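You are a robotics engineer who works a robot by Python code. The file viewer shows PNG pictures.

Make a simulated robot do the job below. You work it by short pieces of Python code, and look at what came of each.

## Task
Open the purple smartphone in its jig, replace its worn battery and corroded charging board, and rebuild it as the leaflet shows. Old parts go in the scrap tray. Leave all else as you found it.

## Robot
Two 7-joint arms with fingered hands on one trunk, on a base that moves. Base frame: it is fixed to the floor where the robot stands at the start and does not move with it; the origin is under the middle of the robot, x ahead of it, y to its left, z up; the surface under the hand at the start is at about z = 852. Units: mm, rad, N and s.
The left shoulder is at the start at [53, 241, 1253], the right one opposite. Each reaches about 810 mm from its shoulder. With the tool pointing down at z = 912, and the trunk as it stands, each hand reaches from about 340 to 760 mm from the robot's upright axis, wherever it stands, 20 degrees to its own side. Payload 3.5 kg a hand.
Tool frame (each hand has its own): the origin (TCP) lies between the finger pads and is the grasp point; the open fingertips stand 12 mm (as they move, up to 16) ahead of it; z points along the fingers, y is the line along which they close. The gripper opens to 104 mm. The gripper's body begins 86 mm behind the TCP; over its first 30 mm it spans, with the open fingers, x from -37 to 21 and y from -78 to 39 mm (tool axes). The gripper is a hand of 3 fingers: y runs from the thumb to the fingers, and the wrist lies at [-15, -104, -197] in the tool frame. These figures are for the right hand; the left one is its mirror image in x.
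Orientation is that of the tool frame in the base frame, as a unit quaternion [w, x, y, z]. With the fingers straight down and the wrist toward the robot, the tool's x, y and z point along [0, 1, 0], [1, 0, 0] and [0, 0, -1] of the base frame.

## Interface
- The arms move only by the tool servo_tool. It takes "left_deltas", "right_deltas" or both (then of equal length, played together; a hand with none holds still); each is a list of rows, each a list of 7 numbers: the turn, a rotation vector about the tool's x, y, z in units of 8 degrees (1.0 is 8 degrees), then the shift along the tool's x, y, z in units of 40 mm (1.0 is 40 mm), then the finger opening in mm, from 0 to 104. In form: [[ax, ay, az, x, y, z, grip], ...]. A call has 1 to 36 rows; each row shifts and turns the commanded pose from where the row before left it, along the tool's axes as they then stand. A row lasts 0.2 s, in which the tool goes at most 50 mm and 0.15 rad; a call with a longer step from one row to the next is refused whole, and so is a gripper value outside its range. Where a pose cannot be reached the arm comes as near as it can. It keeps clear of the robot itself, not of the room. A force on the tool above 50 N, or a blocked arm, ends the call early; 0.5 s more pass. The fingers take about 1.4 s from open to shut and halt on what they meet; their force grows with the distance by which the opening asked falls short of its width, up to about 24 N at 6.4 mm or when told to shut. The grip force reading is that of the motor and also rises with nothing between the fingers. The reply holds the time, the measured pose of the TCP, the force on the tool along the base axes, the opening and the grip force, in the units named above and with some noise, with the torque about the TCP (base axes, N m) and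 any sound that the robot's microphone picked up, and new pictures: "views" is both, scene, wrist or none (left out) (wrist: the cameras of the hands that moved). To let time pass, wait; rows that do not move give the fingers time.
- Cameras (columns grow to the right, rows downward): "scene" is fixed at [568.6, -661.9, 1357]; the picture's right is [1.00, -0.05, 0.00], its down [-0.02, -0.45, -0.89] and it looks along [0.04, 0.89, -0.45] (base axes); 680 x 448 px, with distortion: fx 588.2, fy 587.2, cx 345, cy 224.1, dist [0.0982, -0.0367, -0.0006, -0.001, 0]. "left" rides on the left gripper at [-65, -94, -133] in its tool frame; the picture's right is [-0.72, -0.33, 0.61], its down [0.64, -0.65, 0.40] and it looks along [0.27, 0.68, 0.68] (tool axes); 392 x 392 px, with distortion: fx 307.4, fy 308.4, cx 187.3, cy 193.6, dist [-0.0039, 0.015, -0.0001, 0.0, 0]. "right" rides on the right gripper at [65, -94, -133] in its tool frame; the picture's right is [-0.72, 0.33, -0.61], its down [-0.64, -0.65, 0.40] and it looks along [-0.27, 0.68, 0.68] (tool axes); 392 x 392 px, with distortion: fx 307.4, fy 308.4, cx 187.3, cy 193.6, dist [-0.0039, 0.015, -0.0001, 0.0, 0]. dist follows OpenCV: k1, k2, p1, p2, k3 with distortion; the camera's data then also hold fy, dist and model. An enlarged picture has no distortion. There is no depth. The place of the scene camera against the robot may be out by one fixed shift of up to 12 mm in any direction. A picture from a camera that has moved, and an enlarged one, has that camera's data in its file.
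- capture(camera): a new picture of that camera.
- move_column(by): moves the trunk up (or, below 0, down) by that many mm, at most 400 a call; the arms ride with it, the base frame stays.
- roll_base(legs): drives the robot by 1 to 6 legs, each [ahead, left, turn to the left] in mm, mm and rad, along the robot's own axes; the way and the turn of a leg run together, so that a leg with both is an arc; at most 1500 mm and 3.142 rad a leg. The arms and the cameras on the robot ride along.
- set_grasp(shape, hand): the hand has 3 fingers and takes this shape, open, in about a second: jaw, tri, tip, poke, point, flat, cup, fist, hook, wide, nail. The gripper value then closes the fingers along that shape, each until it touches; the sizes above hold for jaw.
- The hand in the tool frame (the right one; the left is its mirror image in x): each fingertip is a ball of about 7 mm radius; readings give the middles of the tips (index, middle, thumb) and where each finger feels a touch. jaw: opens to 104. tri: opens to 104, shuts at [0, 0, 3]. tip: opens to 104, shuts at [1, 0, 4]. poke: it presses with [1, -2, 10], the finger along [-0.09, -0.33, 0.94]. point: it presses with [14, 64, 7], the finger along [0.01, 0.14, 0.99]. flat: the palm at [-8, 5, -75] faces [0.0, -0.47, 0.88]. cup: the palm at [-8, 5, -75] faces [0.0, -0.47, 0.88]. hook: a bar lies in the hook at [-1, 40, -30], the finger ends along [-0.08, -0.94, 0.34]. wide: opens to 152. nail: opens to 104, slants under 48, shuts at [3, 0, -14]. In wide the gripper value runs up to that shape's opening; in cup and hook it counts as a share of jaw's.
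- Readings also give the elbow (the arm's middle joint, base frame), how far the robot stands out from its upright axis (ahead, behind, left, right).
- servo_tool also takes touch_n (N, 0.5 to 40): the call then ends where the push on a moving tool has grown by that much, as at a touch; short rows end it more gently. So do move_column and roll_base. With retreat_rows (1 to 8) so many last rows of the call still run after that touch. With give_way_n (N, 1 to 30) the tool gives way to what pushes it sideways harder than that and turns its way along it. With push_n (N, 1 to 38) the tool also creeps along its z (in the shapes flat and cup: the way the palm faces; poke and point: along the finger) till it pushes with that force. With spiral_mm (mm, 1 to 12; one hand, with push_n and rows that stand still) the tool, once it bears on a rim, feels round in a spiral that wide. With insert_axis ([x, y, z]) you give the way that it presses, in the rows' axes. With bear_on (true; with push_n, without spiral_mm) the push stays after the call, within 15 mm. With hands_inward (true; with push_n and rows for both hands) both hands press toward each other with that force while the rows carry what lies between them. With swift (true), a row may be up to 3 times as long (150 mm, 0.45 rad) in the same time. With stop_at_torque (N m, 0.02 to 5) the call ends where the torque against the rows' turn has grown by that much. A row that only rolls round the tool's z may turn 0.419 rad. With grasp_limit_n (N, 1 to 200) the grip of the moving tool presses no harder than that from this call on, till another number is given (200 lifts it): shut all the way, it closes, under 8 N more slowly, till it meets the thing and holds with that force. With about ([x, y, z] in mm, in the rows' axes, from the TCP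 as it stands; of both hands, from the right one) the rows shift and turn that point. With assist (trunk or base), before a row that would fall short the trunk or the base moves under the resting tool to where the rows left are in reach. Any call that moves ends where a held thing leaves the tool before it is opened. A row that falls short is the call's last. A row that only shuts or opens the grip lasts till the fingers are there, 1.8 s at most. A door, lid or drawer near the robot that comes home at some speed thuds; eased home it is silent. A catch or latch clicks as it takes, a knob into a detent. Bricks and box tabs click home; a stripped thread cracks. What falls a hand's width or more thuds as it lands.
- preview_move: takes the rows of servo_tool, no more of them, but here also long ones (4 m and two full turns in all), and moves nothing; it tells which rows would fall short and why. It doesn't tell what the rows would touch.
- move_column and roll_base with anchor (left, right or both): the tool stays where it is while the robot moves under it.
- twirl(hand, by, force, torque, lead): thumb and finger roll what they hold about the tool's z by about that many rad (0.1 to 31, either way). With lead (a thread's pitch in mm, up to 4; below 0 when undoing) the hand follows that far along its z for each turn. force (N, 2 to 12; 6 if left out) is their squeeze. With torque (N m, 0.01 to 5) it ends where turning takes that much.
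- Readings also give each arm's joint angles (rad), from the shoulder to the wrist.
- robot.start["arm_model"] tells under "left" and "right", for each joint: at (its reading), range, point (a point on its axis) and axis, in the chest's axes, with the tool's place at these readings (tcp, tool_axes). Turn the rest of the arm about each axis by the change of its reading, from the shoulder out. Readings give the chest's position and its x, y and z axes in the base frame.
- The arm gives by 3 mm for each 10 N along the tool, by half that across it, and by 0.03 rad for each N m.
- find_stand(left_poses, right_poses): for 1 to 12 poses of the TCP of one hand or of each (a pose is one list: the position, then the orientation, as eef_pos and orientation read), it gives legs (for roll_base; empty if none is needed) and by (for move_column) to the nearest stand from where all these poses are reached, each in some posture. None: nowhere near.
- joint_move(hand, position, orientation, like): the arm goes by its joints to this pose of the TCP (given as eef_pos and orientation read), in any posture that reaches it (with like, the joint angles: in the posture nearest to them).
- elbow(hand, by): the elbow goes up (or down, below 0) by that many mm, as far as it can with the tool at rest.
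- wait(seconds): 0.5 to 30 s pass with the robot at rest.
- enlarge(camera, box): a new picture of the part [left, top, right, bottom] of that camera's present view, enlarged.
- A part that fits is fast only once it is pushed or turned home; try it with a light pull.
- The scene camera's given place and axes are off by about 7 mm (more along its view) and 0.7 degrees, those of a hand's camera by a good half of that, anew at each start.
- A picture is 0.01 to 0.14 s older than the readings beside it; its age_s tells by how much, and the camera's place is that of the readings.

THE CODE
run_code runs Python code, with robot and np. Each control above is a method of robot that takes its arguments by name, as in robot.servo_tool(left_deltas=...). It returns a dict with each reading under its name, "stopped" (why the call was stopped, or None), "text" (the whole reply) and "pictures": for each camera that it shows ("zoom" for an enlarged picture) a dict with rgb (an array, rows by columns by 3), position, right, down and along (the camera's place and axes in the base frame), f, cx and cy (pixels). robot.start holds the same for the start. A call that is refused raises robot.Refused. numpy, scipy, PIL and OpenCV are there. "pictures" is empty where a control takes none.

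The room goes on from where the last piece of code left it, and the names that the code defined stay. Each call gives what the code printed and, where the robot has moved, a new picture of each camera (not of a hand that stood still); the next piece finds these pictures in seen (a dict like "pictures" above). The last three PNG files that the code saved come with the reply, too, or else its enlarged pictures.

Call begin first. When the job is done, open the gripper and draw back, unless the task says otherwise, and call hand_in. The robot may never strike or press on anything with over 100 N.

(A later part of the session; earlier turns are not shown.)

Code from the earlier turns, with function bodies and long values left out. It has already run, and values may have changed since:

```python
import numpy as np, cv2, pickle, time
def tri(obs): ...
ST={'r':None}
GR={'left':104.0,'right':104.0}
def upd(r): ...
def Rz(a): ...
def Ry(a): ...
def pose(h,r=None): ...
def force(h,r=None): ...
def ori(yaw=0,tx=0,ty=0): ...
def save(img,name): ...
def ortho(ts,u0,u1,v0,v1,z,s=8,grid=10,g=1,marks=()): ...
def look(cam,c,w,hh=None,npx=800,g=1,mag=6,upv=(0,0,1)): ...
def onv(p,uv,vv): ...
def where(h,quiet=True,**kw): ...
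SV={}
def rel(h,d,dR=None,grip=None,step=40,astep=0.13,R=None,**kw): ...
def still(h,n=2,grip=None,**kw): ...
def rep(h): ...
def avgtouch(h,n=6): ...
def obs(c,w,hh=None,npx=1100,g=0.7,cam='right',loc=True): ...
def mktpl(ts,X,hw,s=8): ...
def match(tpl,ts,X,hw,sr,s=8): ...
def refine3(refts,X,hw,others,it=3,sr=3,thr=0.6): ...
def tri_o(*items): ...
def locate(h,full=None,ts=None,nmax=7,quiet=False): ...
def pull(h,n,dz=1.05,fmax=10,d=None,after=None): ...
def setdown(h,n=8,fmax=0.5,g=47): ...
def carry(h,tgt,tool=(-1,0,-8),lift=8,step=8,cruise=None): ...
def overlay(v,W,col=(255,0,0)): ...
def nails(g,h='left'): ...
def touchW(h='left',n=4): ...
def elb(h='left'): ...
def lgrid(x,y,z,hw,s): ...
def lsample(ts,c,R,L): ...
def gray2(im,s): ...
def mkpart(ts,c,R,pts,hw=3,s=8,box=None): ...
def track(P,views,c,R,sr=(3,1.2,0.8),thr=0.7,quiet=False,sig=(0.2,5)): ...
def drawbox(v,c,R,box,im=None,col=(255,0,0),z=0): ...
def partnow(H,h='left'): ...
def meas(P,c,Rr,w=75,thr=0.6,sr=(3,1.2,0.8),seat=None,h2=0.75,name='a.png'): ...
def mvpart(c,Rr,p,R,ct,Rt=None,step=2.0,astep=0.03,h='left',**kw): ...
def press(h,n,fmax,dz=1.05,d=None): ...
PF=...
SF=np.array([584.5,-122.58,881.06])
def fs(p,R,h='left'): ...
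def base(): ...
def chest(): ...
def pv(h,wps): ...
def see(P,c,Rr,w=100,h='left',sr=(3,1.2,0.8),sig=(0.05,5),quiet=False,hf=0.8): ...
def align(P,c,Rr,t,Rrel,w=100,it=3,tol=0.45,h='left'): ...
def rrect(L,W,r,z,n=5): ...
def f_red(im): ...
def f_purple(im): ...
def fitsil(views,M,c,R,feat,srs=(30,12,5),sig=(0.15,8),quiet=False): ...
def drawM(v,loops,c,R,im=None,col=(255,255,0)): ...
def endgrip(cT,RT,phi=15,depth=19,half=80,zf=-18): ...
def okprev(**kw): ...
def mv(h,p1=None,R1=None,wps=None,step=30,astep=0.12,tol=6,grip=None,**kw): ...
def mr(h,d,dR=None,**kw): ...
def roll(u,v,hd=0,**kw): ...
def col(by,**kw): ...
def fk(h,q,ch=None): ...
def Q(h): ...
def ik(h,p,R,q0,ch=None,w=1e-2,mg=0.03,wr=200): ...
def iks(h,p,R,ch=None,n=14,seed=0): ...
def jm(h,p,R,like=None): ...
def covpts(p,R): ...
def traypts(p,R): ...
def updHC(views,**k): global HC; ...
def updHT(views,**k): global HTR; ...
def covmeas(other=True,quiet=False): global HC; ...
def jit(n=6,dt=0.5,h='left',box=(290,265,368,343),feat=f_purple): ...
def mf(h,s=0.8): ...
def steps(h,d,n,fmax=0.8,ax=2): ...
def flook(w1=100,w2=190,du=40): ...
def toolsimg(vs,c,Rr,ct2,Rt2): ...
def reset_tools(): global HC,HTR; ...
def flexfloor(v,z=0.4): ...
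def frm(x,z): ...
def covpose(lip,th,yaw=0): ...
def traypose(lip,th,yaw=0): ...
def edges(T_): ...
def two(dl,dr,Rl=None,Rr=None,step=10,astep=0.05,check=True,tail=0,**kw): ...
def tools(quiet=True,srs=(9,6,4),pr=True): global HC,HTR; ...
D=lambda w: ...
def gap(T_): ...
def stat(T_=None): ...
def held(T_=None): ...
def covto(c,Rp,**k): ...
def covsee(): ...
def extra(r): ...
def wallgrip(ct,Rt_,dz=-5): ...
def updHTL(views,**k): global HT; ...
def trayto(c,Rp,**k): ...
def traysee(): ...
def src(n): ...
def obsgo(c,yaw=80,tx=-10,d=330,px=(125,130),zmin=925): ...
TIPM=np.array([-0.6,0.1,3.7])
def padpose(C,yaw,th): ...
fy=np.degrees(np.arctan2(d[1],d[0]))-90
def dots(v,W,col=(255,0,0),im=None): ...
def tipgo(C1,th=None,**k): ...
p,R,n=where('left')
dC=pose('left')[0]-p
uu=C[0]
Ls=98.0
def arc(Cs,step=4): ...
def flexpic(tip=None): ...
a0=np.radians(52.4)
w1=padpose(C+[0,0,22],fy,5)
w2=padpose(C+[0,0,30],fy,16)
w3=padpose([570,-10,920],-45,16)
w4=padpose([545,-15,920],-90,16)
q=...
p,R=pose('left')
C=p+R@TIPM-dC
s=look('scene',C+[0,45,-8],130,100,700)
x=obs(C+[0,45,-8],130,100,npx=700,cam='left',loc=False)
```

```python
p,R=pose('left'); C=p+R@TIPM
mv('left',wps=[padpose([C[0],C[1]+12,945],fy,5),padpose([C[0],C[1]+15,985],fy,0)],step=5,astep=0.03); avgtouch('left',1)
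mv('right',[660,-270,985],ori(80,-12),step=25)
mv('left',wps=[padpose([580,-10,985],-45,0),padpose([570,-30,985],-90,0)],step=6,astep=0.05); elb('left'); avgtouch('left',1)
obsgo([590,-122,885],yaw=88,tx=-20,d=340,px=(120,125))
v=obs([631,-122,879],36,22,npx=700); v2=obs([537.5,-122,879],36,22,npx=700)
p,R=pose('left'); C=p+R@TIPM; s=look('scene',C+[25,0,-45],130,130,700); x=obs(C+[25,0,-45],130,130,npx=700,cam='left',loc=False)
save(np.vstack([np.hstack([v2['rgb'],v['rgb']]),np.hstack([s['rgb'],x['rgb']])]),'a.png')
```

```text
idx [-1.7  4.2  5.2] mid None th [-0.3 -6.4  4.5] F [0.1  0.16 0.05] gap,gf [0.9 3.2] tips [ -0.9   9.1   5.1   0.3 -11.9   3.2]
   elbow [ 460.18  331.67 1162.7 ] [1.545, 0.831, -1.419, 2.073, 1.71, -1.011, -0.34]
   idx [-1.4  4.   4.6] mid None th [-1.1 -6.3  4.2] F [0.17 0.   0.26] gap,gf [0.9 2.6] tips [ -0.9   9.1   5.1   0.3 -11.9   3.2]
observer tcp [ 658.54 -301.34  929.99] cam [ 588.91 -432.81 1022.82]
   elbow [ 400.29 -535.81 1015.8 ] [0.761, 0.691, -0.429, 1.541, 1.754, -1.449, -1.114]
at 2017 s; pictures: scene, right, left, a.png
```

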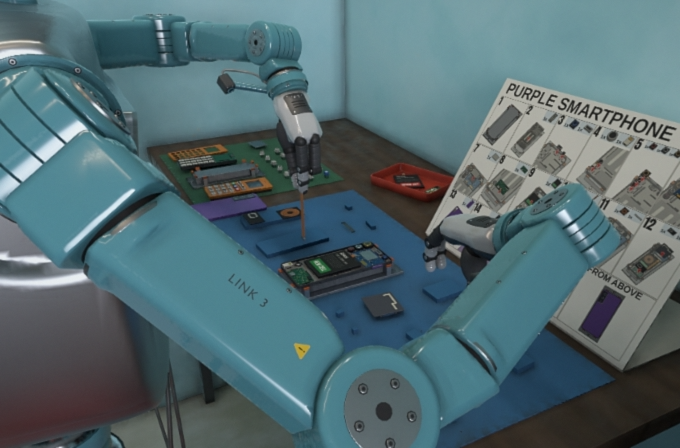

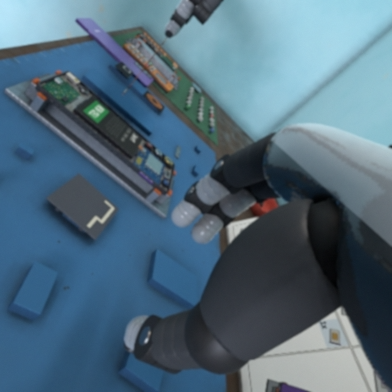

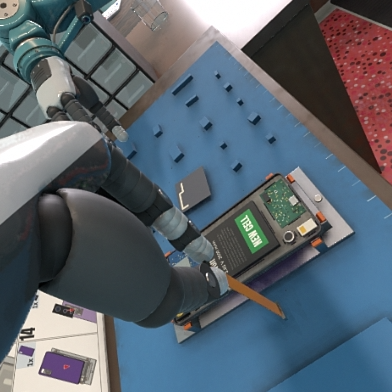

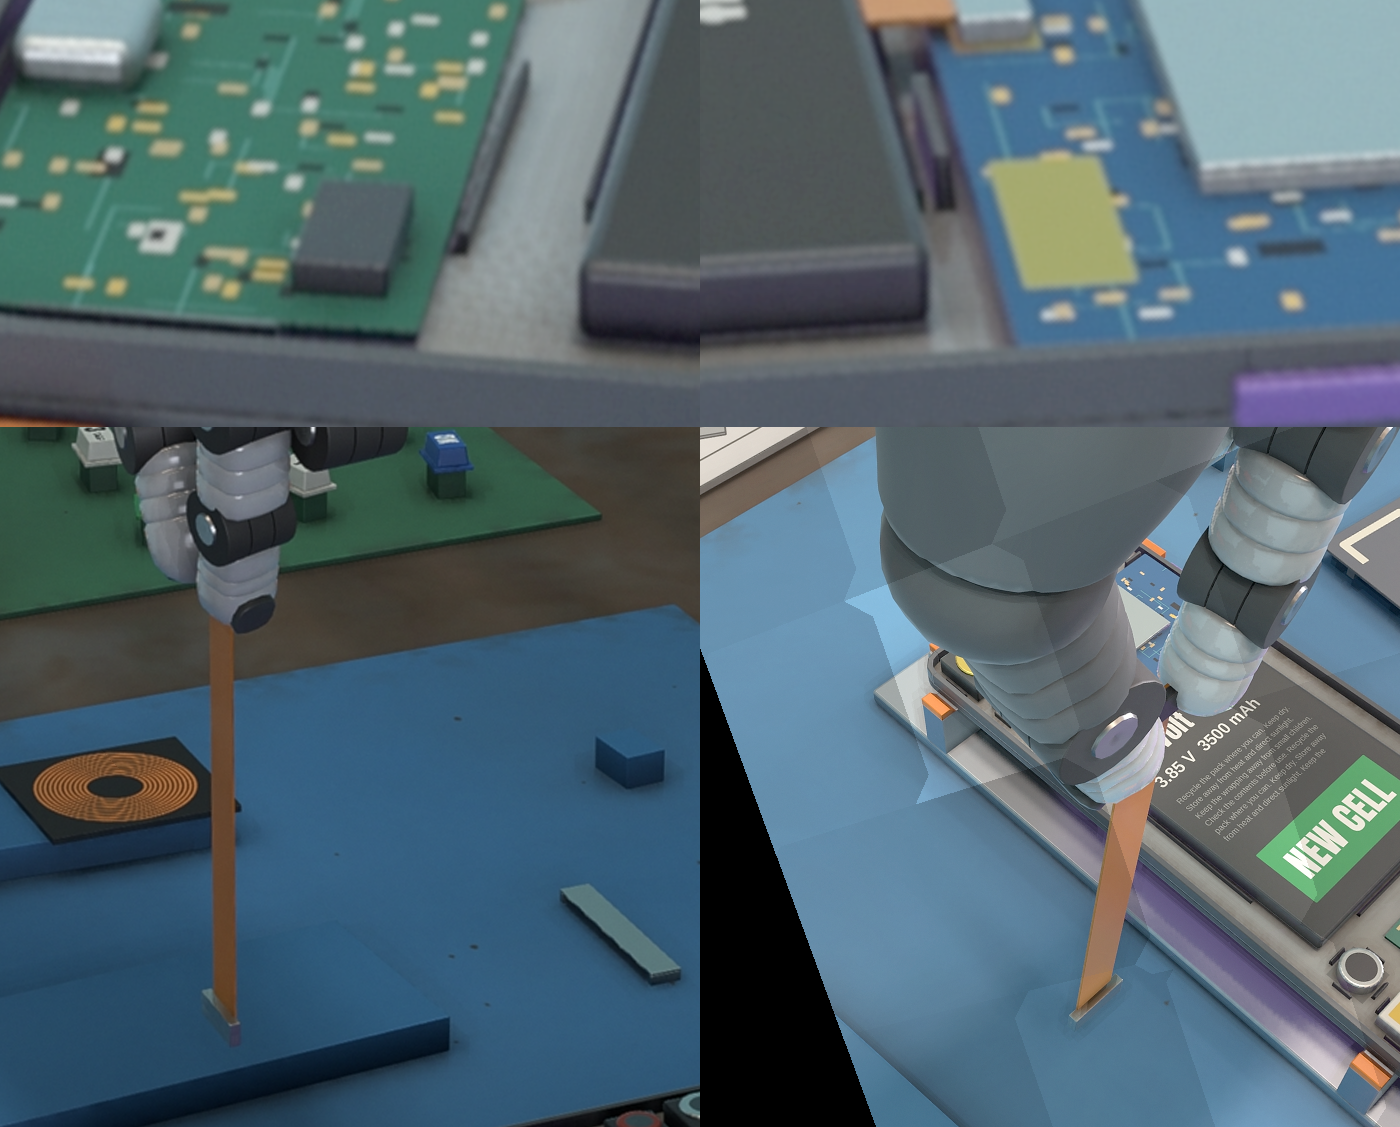

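```python
def pgo(C1,yaw=-90,th=0,**k):
    p,R=padpose(C1,yaw,th); return mv('left',p,R,**k)
pgo([640,-100,995],step=6); pgo([648,-124.5,985],step=4); upd(robot.wait(seconds=1.5)); elb('left')
p,R,n=where('left'); C=p+R@TIPM; dC=pose('left')[0]-p; print(C,dC,n)
v=obs([648,-124,885],60,34,npx=700); x=obs([648,-124,885],60,60,npx=700,cam='left')
im=ortho(SV['P7']['ts'] if False else SV['P4']['ts'],615,680,-142,-95,879,s=10,grid=5,g=0.7)
top=np.zeros((1100,1400,3),np.uint8); top[:v['rgb'].shape[0],:700]=v['rgb']; top[:700,700:]=x['rgb']; top[400:400+im.shape[0],:im.shape[1]]=im
save(top,'a.png')
```

```text
elbow [ 522.73  230.48 1163.  ] [1.58, 0.435, -1.438, 1.625, 1.705, -1.026, -0.403]
[ 646.72 -124.66  985.26] [ 1.41  0.99 -0.96] 7
at 2024 s; pictures: scene, left, a.png
```

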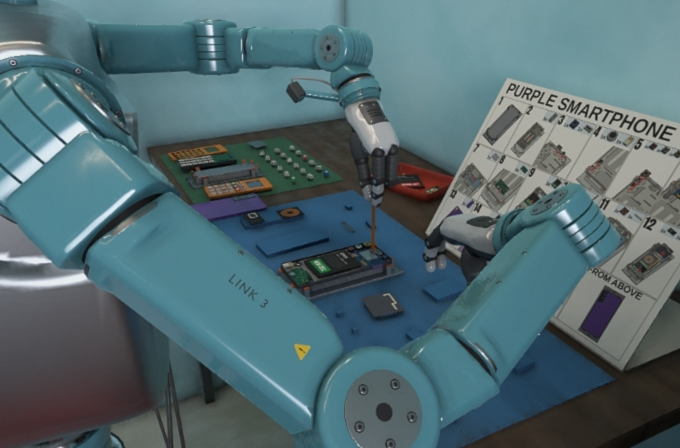

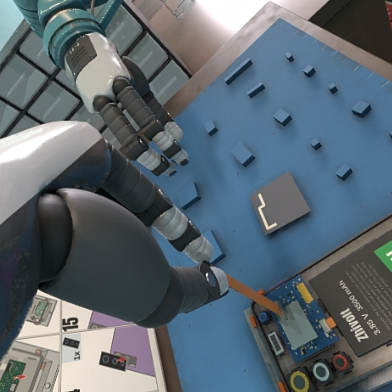

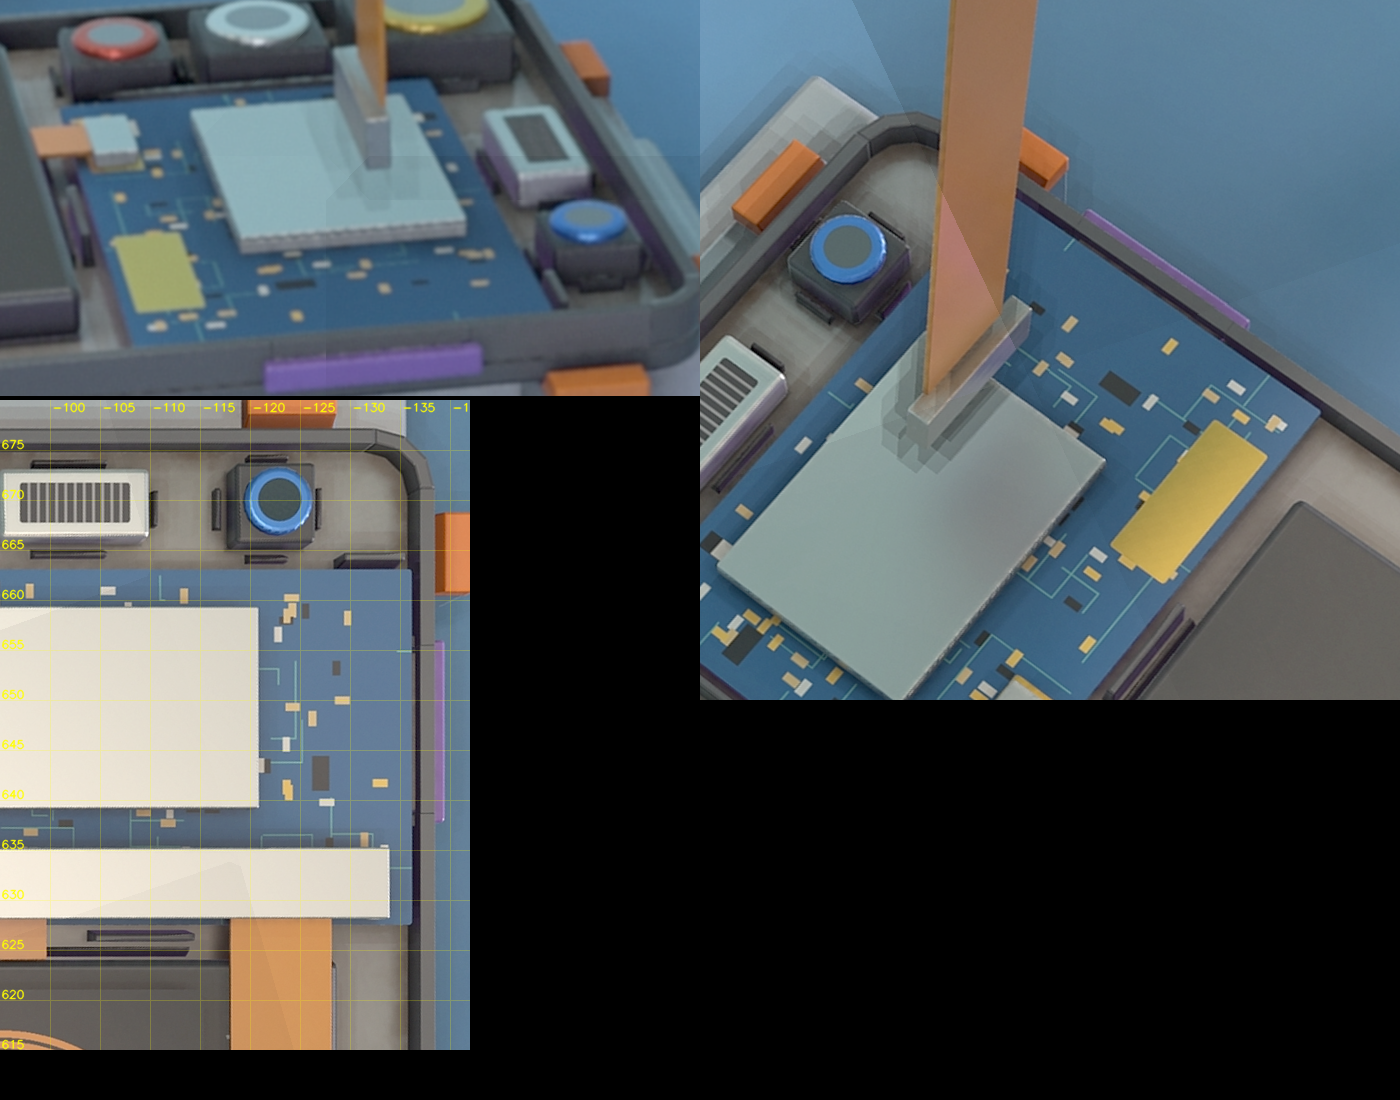

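```python
X1,r1=tri([(v,[365,121]),(x,[1031-700,310])]); X2,r2=tri([(v,[335,50]),(x,[922-700,418])]); print(X1,r1,X2,r2)
Xb=onv(v,[[367,168]],X1[1]); print('bottom',Xb); mid=(X1+X2)/2; print('mid',mid,'yaw',np.degrees(np.arctan2(X1[0]-X2[0],X2[1]-X1[1])),'L',C[2]-np.ravel(Xb)[2])
save(dots(v,[X1,X2]),'a.png')
```

```text
[ 649.48 -123.39  891.78] [0.02 0.02] [ 649.75 -109.7   892.81] [0.32 0.32]
bottom [ 649.64 -123.39  887.36]
mid [ 649.61 -116.54  892.3 ] yaw -1.1436189459473884 L 97.89752789364627
at 2024 s; pictures: a.png
```

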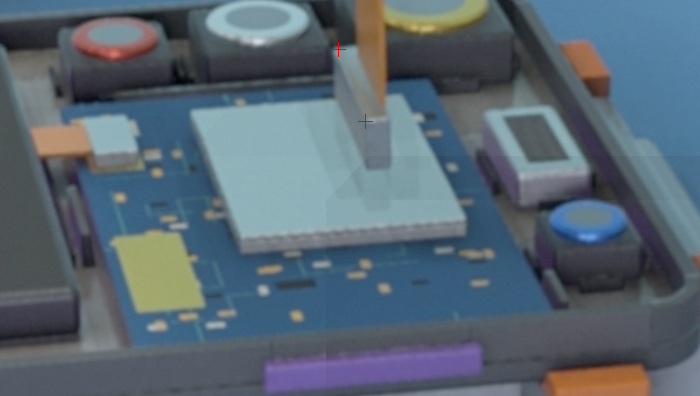

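```python
L=97.9
def wp(cu,cz,al,vv,yaw): 
    a=np.radians(al); return padpose(np.array([cu-L*np.sin(a),vv,cz+L*np.cos(a)])+dC,yaw,0)
mv('left',wps=[padpose(np.array([663,-129,979.8])+dC,-90,0)],step=3); upd(robot.wait(seconds=0.8))
W=[padpose(np.array([650,-129,978.3])+dC,-90,0),wp(652,880.0,10,-129,-90),wp(651,880.0,20,-128.5,-90.5),wp(650,880.1,30,-128,-91),wp(648,880.1,40,-127,-91.5)]
mv('left',wps=W,step=3); avgtouch('left',1)
v0=obs([620,-122,905],110,80,npx=700); save(v0['rgb'],'b.png')
W=[wp(645,880,50,-126,-92),wp(642,879.8,60,-125,-92.5),wp(639,879.5,70,-124,-93),wp(637,879.5,78,-123,-93.3)]
mv('left',wps=W,step=3); avgtouch('left',1); elb('left'); upd(robot.wait(seconds=0.5))
p,R,n=where('left'); C=p+R@TIPM; print(C)
v=obs([585,-122,888],125,50,npx=1400); x=obs([590,-122,888],120,60,npx=1400,cam='left')
c,Rr,n=track(PF,[v['ts'],x['ts']],C+Ry(12)@[48.5,0,0.8],Ry(12),sr=(5,2,0.8),thr=0.55,sig=(0.06,3))
save(np.vstack([drawbox(v,c,Rr,PF['box']),drawbox(x,c,Rr,PF['box'])]),'a.png')
```

```text
idx [-0.9  3.7  5.2] mid None th [-1.3 -5.8  4.1] F [ 0.14  0.23 -0.13] gap,gf [0.9 2.9] tips [ -0.9   9.1   5.1   0.3 -11.9   3.2]
   idx [-0.6  3.9  4.8] mid None th [-1.2 -6.2  3.3] F [-0.24  0.14  0.12] gap,gf [0.9 2.5] tips [ -0.9   9.1   5.1   0.3 -11.9   3.2]
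   elbow [ 503.99  256.74 1115.5 ] [1.415, 0.543, -1.578, 2.002, 1.37, -0.866, -0.148]
[ 541.14 -122.71  898.83]
track n [26, 3] c [ 589.7  -122.74  891.05] rot [ 2.56 11.27 -2.17] res 0.023 sd [0.31 0.13 0.28] [0.01 0.09 0.04]
at 2040 s; pictures: scene, left, b.png, a.png
```

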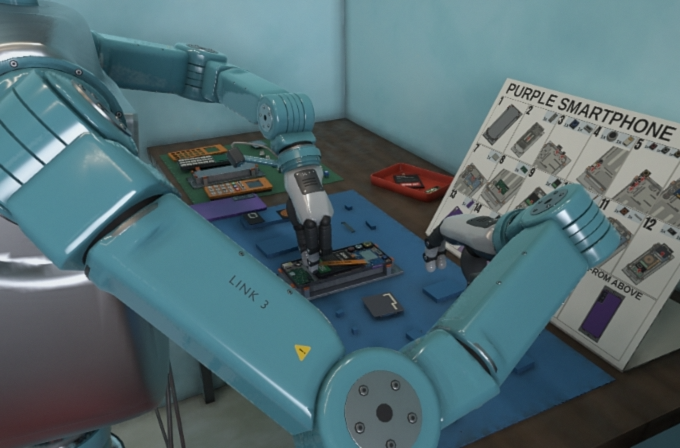

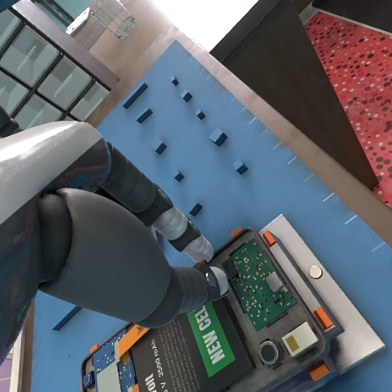

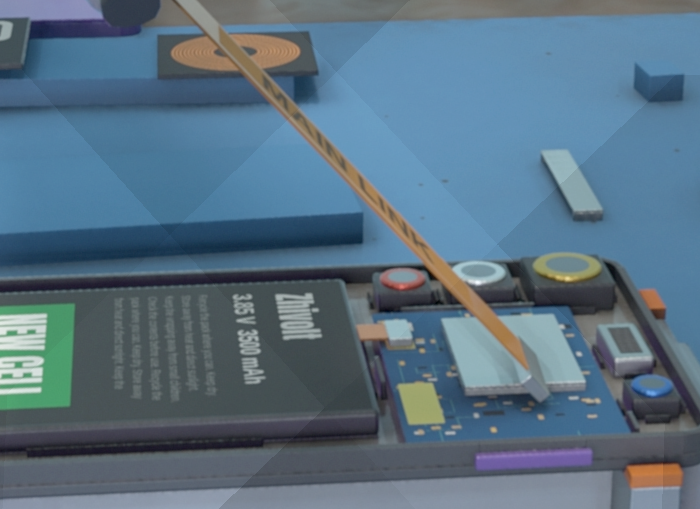

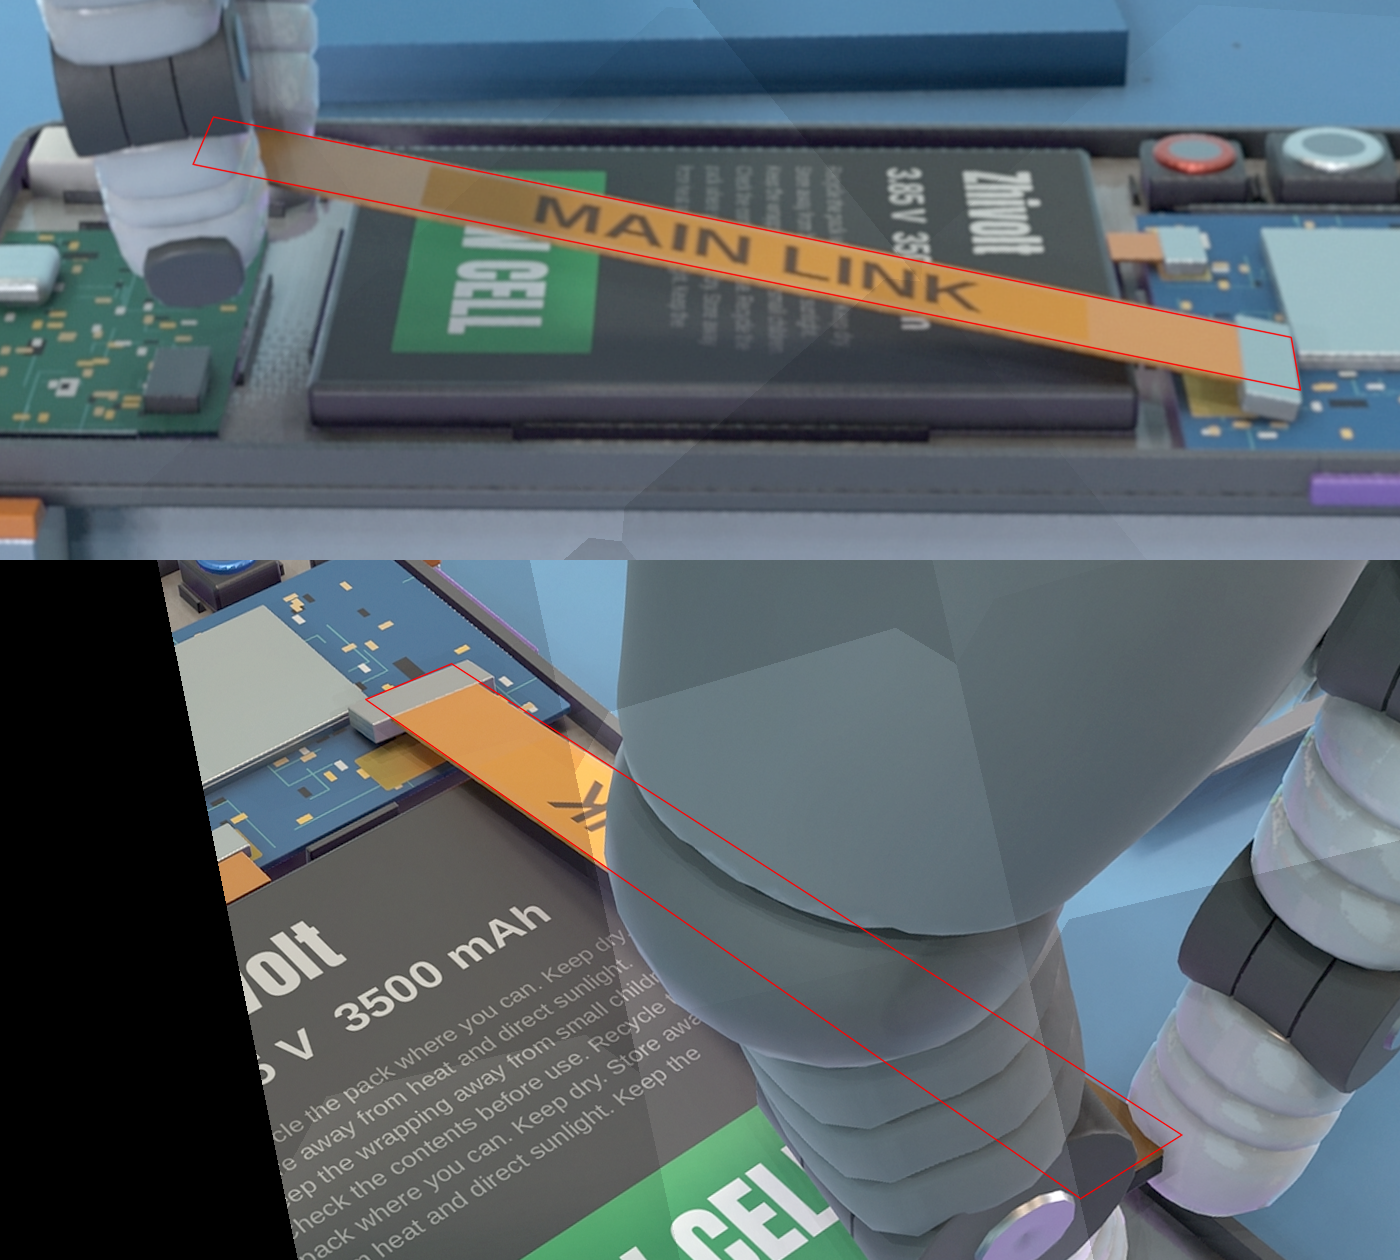

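```python
def fmeas(c,Rr,sr=(3,1.2,0.8)):
    upd(robot.wait(seconds=0.5))
    v=obs([585,-122,884],125,40,npx=1400); x=obs([590,-122,884],120,60,npx=1400,cam='left')
    c,Rr,n=track(PF,[v['ts'],x['ts']],c,Rr,sr=sr,thr=0.55,sig=(0.06,3))
    print('  near',c+Rr@[-49.5,0,0],'far',c+Rr@[49.5,0,0],'(seat 535.0/634.0, v -122.58, z 881.06)')
    D=lambda w:drawbox(w,SF,np.eye(3),PF['box'],drawbox(w,c,Rr,PF['box']),(255,255,0))
    save(np.vstack([D(v),D(x)]),'a.png'); return c,Rr
def fmove(c,Rr,zn,far=(634.0,-122.4),nv=-122.4,step=1.5):
    N=c+Rr@[-48.4,0,0]; F=c+Rr@[49.5,0,0]; yaw=np.degrees(np.arctan2(F[1]-N[1],F[0]-N[0])); y1=np.degrees(np.arctan2(far[1]-nv,97.9))
    N1=np.array([far[0]-np.sqrt(97.9**2-(zn-F[2])**2),nv,zn]); p,R=pose('left'); dR=Rz(y1-yaw); Cp=R@TIPM
    rel('left',N1-N+Cp-dR@Cp,dR,step=step,astep=0.01); still('left',2); rep('left')
    pit=np.degrees(np.arcsin((zn-F[2])/97.9)); R1=Rz(y1)@Ry(pit); return N1+R1@[48.4,0,0],R1
c,Rr=fmove(c,Rr,893); c,Rr=fmeas(c,Rr)
c,Rr=fmove(c,Rr,890.3); c,Rr=fmeas(c,Rr); print(force('left'))
```

```text
left p [ 537.2  -122.93  894.1 ] F [0.2  0.3  0.18] gap 0.9 gf 3.0 [[-1.2, 3.6, 4.7], None, [-0.9, -6.6, 4.7]]
track n [26, 3] c [ 584.85 -122.63  887.25] rot [ 2.4   6.73 -0.69] res 0.021 sd [0.32 0.13 0.26] [0.01 0.08 0.04]
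  near [ 535.7  -122.15  893.06] far [ 634.01 -123.1   881.44] (seat 535.0/634.0, v -122.58, z 881.06)
   left p [ 536.84 -125.18  891.6 ] F [-0.13 -0.12 -0.06] gap 0.9 gf 3.6 [[-1.4, 3.6, 5.9], None, [-1.3, -6.5, 4.1]]
track n [26, 5] c [ 583.71 -122.67  886.08] rot [2.37 5.4  0.02] res 0.037 sd [0.31 0.14 0.27] [0.01 0.08 0.04]
  near [ 534.43 -122.78  890.74] far [ 632.99 -122.55  881.42] (seat 535.0/634.0, v -122.58, z 881.06)
[-0.21 -0.23  0.28]
at 2044 s; pictures: scene, left, a.png
```

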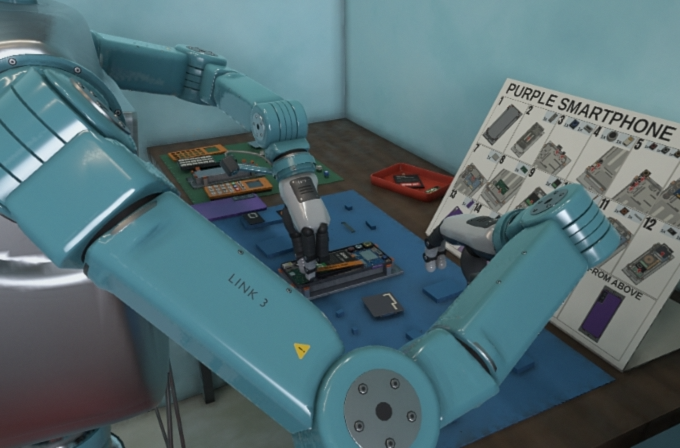

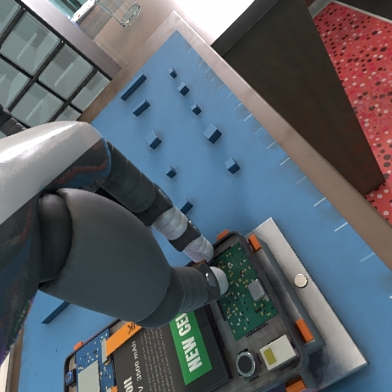

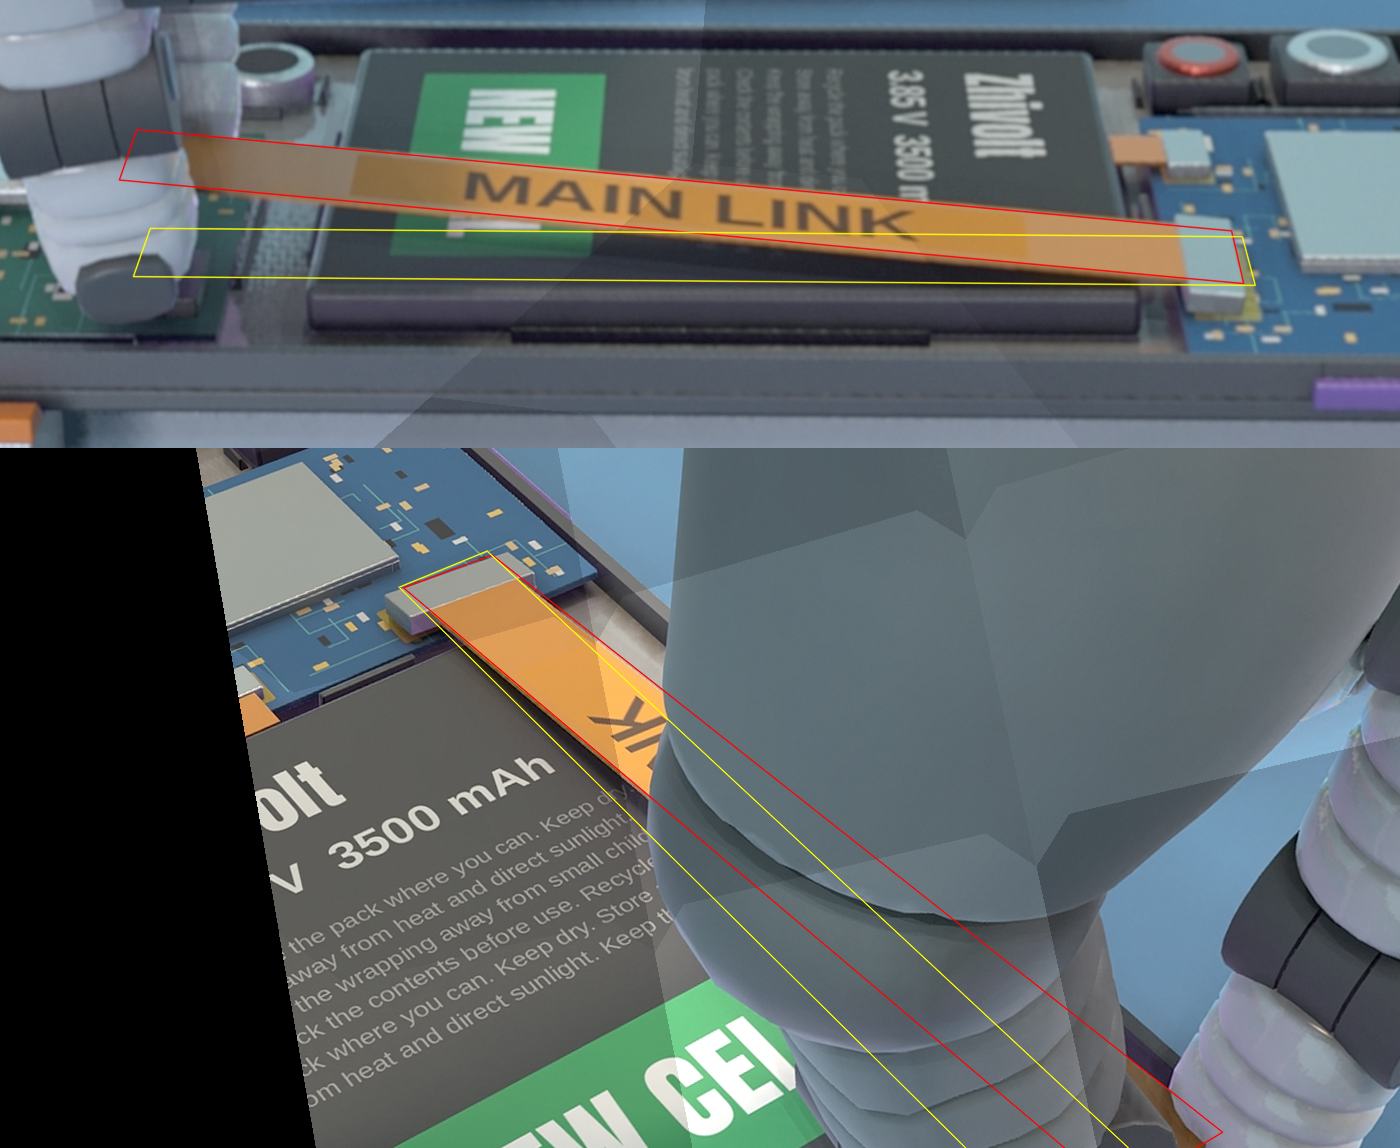

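```python
import inspect
import glob
fs=sorted(glob.glob('lib*.py'),key=lambda s:(len(s),s))
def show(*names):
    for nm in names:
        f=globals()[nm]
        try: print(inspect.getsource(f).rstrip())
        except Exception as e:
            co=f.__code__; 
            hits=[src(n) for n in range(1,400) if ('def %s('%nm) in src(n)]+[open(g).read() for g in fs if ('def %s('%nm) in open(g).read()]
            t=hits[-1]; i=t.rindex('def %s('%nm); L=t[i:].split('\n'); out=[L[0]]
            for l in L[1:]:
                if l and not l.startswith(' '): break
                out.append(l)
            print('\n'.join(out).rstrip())
show('mv','mr','rel','still','opn','where','probe','press','rep','avgtouch','nails','nailpose','nailz','overlay','meas','see','align','mvpart','partnow','obsgo','obs','fine','steps','mf','pull','padpose','both','surv','elb')
```

```text
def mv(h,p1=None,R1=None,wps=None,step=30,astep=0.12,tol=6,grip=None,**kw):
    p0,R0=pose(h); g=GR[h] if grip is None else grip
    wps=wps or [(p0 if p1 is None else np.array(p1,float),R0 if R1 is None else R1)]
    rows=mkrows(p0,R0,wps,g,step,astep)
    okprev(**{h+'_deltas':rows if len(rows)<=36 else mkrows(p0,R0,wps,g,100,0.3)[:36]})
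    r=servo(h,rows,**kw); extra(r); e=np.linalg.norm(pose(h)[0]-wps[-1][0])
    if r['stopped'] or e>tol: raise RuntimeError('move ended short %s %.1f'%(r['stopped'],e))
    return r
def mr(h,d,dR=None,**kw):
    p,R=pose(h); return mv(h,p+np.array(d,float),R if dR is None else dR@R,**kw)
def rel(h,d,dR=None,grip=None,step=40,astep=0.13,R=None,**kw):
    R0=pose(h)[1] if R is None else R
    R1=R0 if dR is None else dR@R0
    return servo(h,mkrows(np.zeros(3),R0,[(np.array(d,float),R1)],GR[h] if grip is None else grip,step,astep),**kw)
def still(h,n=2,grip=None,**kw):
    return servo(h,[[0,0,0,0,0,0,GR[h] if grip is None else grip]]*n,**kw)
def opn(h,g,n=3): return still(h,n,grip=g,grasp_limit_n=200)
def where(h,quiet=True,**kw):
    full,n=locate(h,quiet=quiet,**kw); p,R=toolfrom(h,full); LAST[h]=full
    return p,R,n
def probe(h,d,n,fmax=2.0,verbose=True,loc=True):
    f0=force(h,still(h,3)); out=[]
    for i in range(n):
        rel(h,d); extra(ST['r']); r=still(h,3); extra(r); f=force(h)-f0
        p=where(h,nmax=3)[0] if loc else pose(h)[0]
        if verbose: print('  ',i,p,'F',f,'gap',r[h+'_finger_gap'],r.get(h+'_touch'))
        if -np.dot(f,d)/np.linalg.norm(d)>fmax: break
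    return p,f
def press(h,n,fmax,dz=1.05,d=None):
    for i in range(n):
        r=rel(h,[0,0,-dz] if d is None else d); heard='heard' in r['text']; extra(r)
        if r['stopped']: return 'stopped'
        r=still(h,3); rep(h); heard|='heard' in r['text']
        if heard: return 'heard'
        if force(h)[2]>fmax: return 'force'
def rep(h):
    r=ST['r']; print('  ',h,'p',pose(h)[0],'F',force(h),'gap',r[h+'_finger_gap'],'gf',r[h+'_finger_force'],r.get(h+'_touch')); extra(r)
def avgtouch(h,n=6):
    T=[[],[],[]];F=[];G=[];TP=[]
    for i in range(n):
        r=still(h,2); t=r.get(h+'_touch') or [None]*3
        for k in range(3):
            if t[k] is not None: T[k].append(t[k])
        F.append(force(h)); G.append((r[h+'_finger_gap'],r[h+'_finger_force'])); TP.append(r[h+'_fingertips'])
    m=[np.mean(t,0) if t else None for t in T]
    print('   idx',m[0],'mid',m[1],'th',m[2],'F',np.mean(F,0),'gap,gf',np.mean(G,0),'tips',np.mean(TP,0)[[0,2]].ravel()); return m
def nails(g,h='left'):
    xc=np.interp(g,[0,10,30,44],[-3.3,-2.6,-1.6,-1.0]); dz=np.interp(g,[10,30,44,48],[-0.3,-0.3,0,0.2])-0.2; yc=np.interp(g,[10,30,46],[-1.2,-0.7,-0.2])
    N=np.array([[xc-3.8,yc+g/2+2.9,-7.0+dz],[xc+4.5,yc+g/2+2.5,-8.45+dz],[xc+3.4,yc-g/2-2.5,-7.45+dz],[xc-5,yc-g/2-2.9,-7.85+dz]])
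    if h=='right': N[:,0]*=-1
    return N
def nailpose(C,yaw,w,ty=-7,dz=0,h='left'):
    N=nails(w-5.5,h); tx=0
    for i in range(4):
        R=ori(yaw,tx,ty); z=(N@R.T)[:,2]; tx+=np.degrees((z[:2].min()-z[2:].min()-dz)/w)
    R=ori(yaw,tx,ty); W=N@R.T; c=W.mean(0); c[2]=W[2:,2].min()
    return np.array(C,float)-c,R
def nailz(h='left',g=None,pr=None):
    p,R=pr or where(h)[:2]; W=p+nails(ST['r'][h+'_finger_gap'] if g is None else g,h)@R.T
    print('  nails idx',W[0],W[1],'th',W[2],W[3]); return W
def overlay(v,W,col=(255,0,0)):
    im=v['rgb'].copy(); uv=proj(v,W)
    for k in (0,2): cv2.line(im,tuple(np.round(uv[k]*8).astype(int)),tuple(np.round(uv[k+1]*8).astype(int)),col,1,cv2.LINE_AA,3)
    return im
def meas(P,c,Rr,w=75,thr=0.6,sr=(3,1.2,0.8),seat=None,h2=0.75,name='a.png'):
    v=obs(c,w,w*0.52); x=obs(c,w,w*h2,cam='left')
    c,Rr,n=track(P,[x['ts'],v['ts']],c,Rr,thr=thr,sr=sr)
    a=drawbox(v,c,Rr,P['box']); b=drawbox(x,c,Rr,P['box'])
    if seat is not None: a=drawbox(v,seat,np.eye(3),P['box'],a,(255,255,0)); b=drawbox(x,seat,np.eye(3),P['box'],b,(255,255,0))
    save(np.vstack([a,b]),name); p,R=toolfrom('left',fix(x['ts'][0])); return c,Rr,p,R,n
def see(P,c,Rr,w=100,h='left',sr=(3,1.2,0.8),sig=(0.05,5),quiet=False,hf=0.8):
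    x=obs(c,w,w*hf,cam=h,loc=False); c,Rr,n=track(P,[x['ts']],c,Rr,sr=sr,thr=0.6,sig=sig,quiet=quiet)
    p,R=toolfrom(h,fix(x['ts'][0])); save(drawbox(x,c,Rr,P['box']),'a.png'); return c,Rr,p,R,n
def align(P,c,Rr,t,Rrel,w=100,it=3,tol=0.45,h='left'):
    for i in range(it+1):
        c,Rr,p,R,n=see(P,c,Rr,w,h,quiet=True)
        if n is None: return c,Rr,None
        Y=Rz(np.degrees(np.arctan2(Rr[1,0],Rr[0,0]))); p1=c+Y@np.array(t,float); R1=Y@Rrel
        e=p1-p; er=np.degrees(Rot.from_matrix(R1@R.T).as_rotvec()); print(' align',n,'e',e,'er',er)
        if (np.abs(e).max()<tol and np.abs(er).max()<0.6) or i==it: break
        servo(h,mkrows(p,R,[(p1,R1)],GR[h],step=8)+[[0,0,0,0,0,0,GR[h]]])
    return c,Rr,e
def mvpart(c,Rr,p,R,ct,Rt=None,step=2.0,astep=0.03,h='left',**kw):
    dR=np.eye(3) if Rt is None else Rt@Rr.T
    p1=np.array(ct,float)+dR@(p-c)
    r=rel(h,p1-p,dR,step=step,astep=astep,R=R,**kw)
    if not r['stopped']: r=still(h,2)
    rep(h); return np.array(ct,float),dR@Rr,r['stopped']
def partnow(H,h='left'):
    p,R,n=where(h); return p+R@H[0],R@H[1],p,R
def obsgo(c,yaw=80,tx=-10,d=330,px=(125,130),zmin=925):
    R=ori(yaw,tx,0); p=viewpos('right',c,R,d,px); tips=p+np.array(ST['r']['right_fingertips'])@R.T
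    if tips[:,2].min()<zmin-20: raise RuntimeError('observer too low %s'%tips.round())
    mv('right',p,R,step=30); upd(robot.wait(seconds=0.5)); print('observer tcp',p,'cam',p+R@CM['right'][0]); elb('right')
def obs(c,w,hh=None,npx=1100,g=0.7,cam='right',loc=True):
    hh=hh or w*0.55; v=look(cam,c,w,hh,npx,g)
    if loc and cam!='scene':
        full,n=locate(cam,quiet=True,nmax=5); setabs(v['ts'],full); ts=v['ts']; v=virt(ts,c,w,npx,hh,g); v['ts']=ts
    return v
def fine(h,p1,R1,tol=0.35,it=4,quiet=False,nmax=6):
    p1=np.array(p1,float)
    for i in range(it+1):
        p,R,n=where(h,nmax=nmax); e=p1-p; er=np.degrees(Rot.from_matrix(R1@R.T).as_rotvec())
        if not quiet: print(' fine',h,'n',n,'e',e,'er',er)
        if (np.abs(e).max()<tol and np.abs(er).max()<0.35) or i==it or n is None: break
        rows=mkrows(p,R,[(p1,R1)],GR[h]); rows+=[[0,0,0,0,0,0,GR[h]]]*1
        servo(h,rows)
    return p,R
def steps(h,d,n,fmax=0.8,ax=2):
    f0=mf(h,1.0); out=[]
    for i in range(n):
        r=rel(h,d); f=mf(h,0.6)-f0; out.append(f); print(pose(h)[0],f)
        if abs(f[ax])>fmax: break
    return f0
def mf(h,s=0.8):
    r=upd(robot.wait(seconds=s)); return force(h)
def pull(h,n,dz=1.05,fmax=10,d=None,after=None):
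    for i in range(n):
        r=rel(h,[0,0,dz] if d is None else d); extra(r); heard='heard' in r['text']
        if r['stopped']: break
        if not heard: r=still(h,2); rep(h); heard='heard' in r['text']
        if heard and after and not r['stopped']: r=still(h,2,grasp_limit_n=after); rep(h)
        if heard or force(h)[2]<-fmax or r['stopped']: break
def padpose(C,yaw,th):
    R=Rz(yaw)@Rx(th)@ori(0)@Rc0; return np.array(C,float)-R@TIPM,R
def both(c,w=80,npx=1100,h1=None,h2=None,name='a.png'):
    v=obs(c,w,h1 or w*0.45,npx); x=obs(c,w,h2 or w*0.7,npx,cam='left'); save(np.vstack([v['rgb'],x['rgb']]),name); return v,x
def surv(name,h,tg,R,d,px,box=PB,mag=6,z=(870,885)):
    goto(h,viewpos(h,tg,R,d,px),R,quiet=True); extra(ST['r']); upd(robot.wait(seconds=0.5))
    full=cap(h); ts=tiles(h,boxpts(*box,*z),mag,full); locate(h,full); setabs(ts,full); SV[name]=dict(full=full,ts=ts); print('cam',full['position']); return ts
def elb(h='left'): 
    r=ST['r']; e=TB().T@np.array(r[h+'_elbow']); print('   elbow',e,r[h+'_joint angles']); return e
at 2044 s; pictures: none, as the robot has not moved
```

```python
c,Rr=fmove(c,Rr,889.4,far=(634.1,-122.55),nv=-122.55); c,Rr=fmeas(c,Rr); print(force('left')); avgtouch('left',2); print(GR)
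```

```text
left p [ 537.58 -123.54  891.2 ] F [ 0.01 -0.1   0.08] gap 0.9 gf 3.0 [[-1.8, 3.9, 5.5], None, [-1.3, -6.4, 3.5]]
track n [26, 5] c [ 585.1  -122.32  885.59] rot [ 2.36  4.84 -0.13] res 0.033 sd [0.31 0.13 0.26] [0.01 0.08 0.04]
  near [ 535.78 -122.29  889.77] far [ 634.43 -122.34  881.41] (seat 535.0/634.0, v -122.58, z 881.06)
[ 0.28  0.08 -0.15]
   idx [-1.65  3.6   5.4 ] mid None th [-0.85 -5.7   3.95] F [ 0.11  0.07 -0.06] gap,gf [0.9  3.55] tips [ -0.9   9.1   5.1   0.3 -11.9   3.2]
{'left': 0.0, 'right': 56.0}
at 2047 s; pictures: scene, a.png
```

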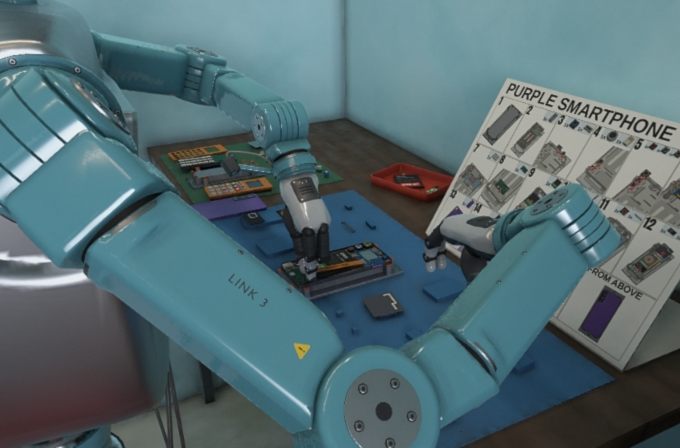

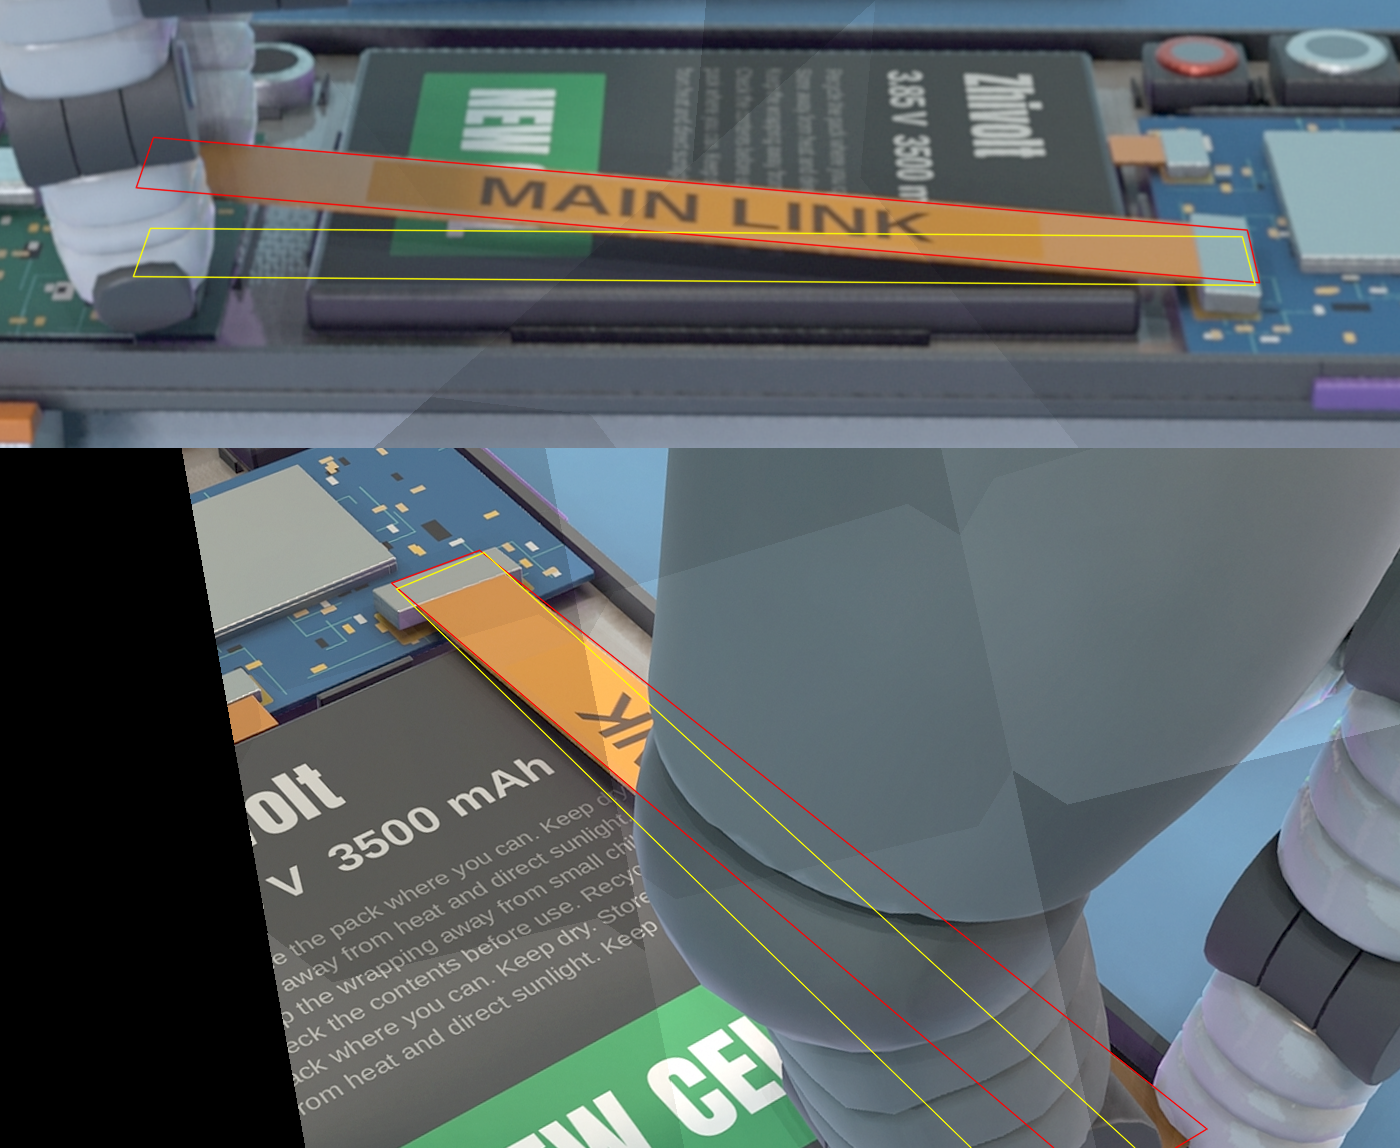

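```python
still('left',4,grasp_limit_n=1.2); rep('left')
still('left',4,grip=10); rep('left'); print(ST['r']['left_fingertips'])
v=obs([560,-122,884],90,40,npx=1200); save(v['rgb'],'b.png')
```

```text
left p [ 537.58 -123.54  891.3 ] F [-0.04 -0.09  0.09] gap 0.2 gf 0.7 [[-1.2, 3.5, 5.5], None, [0.0, -5.7, 4.0]]
   left p [ 537.58 -123.54  891.3 ] F [ 0.1   0.17 -0.14] gap 9.7 gf 0.0 None
[[-1.0, 12.9, 4.1], [8.8, -4.4, -47.0], [-0.2, -12.8, 2.8]]
at 2050 s; pictures: scene, left, b.png
```

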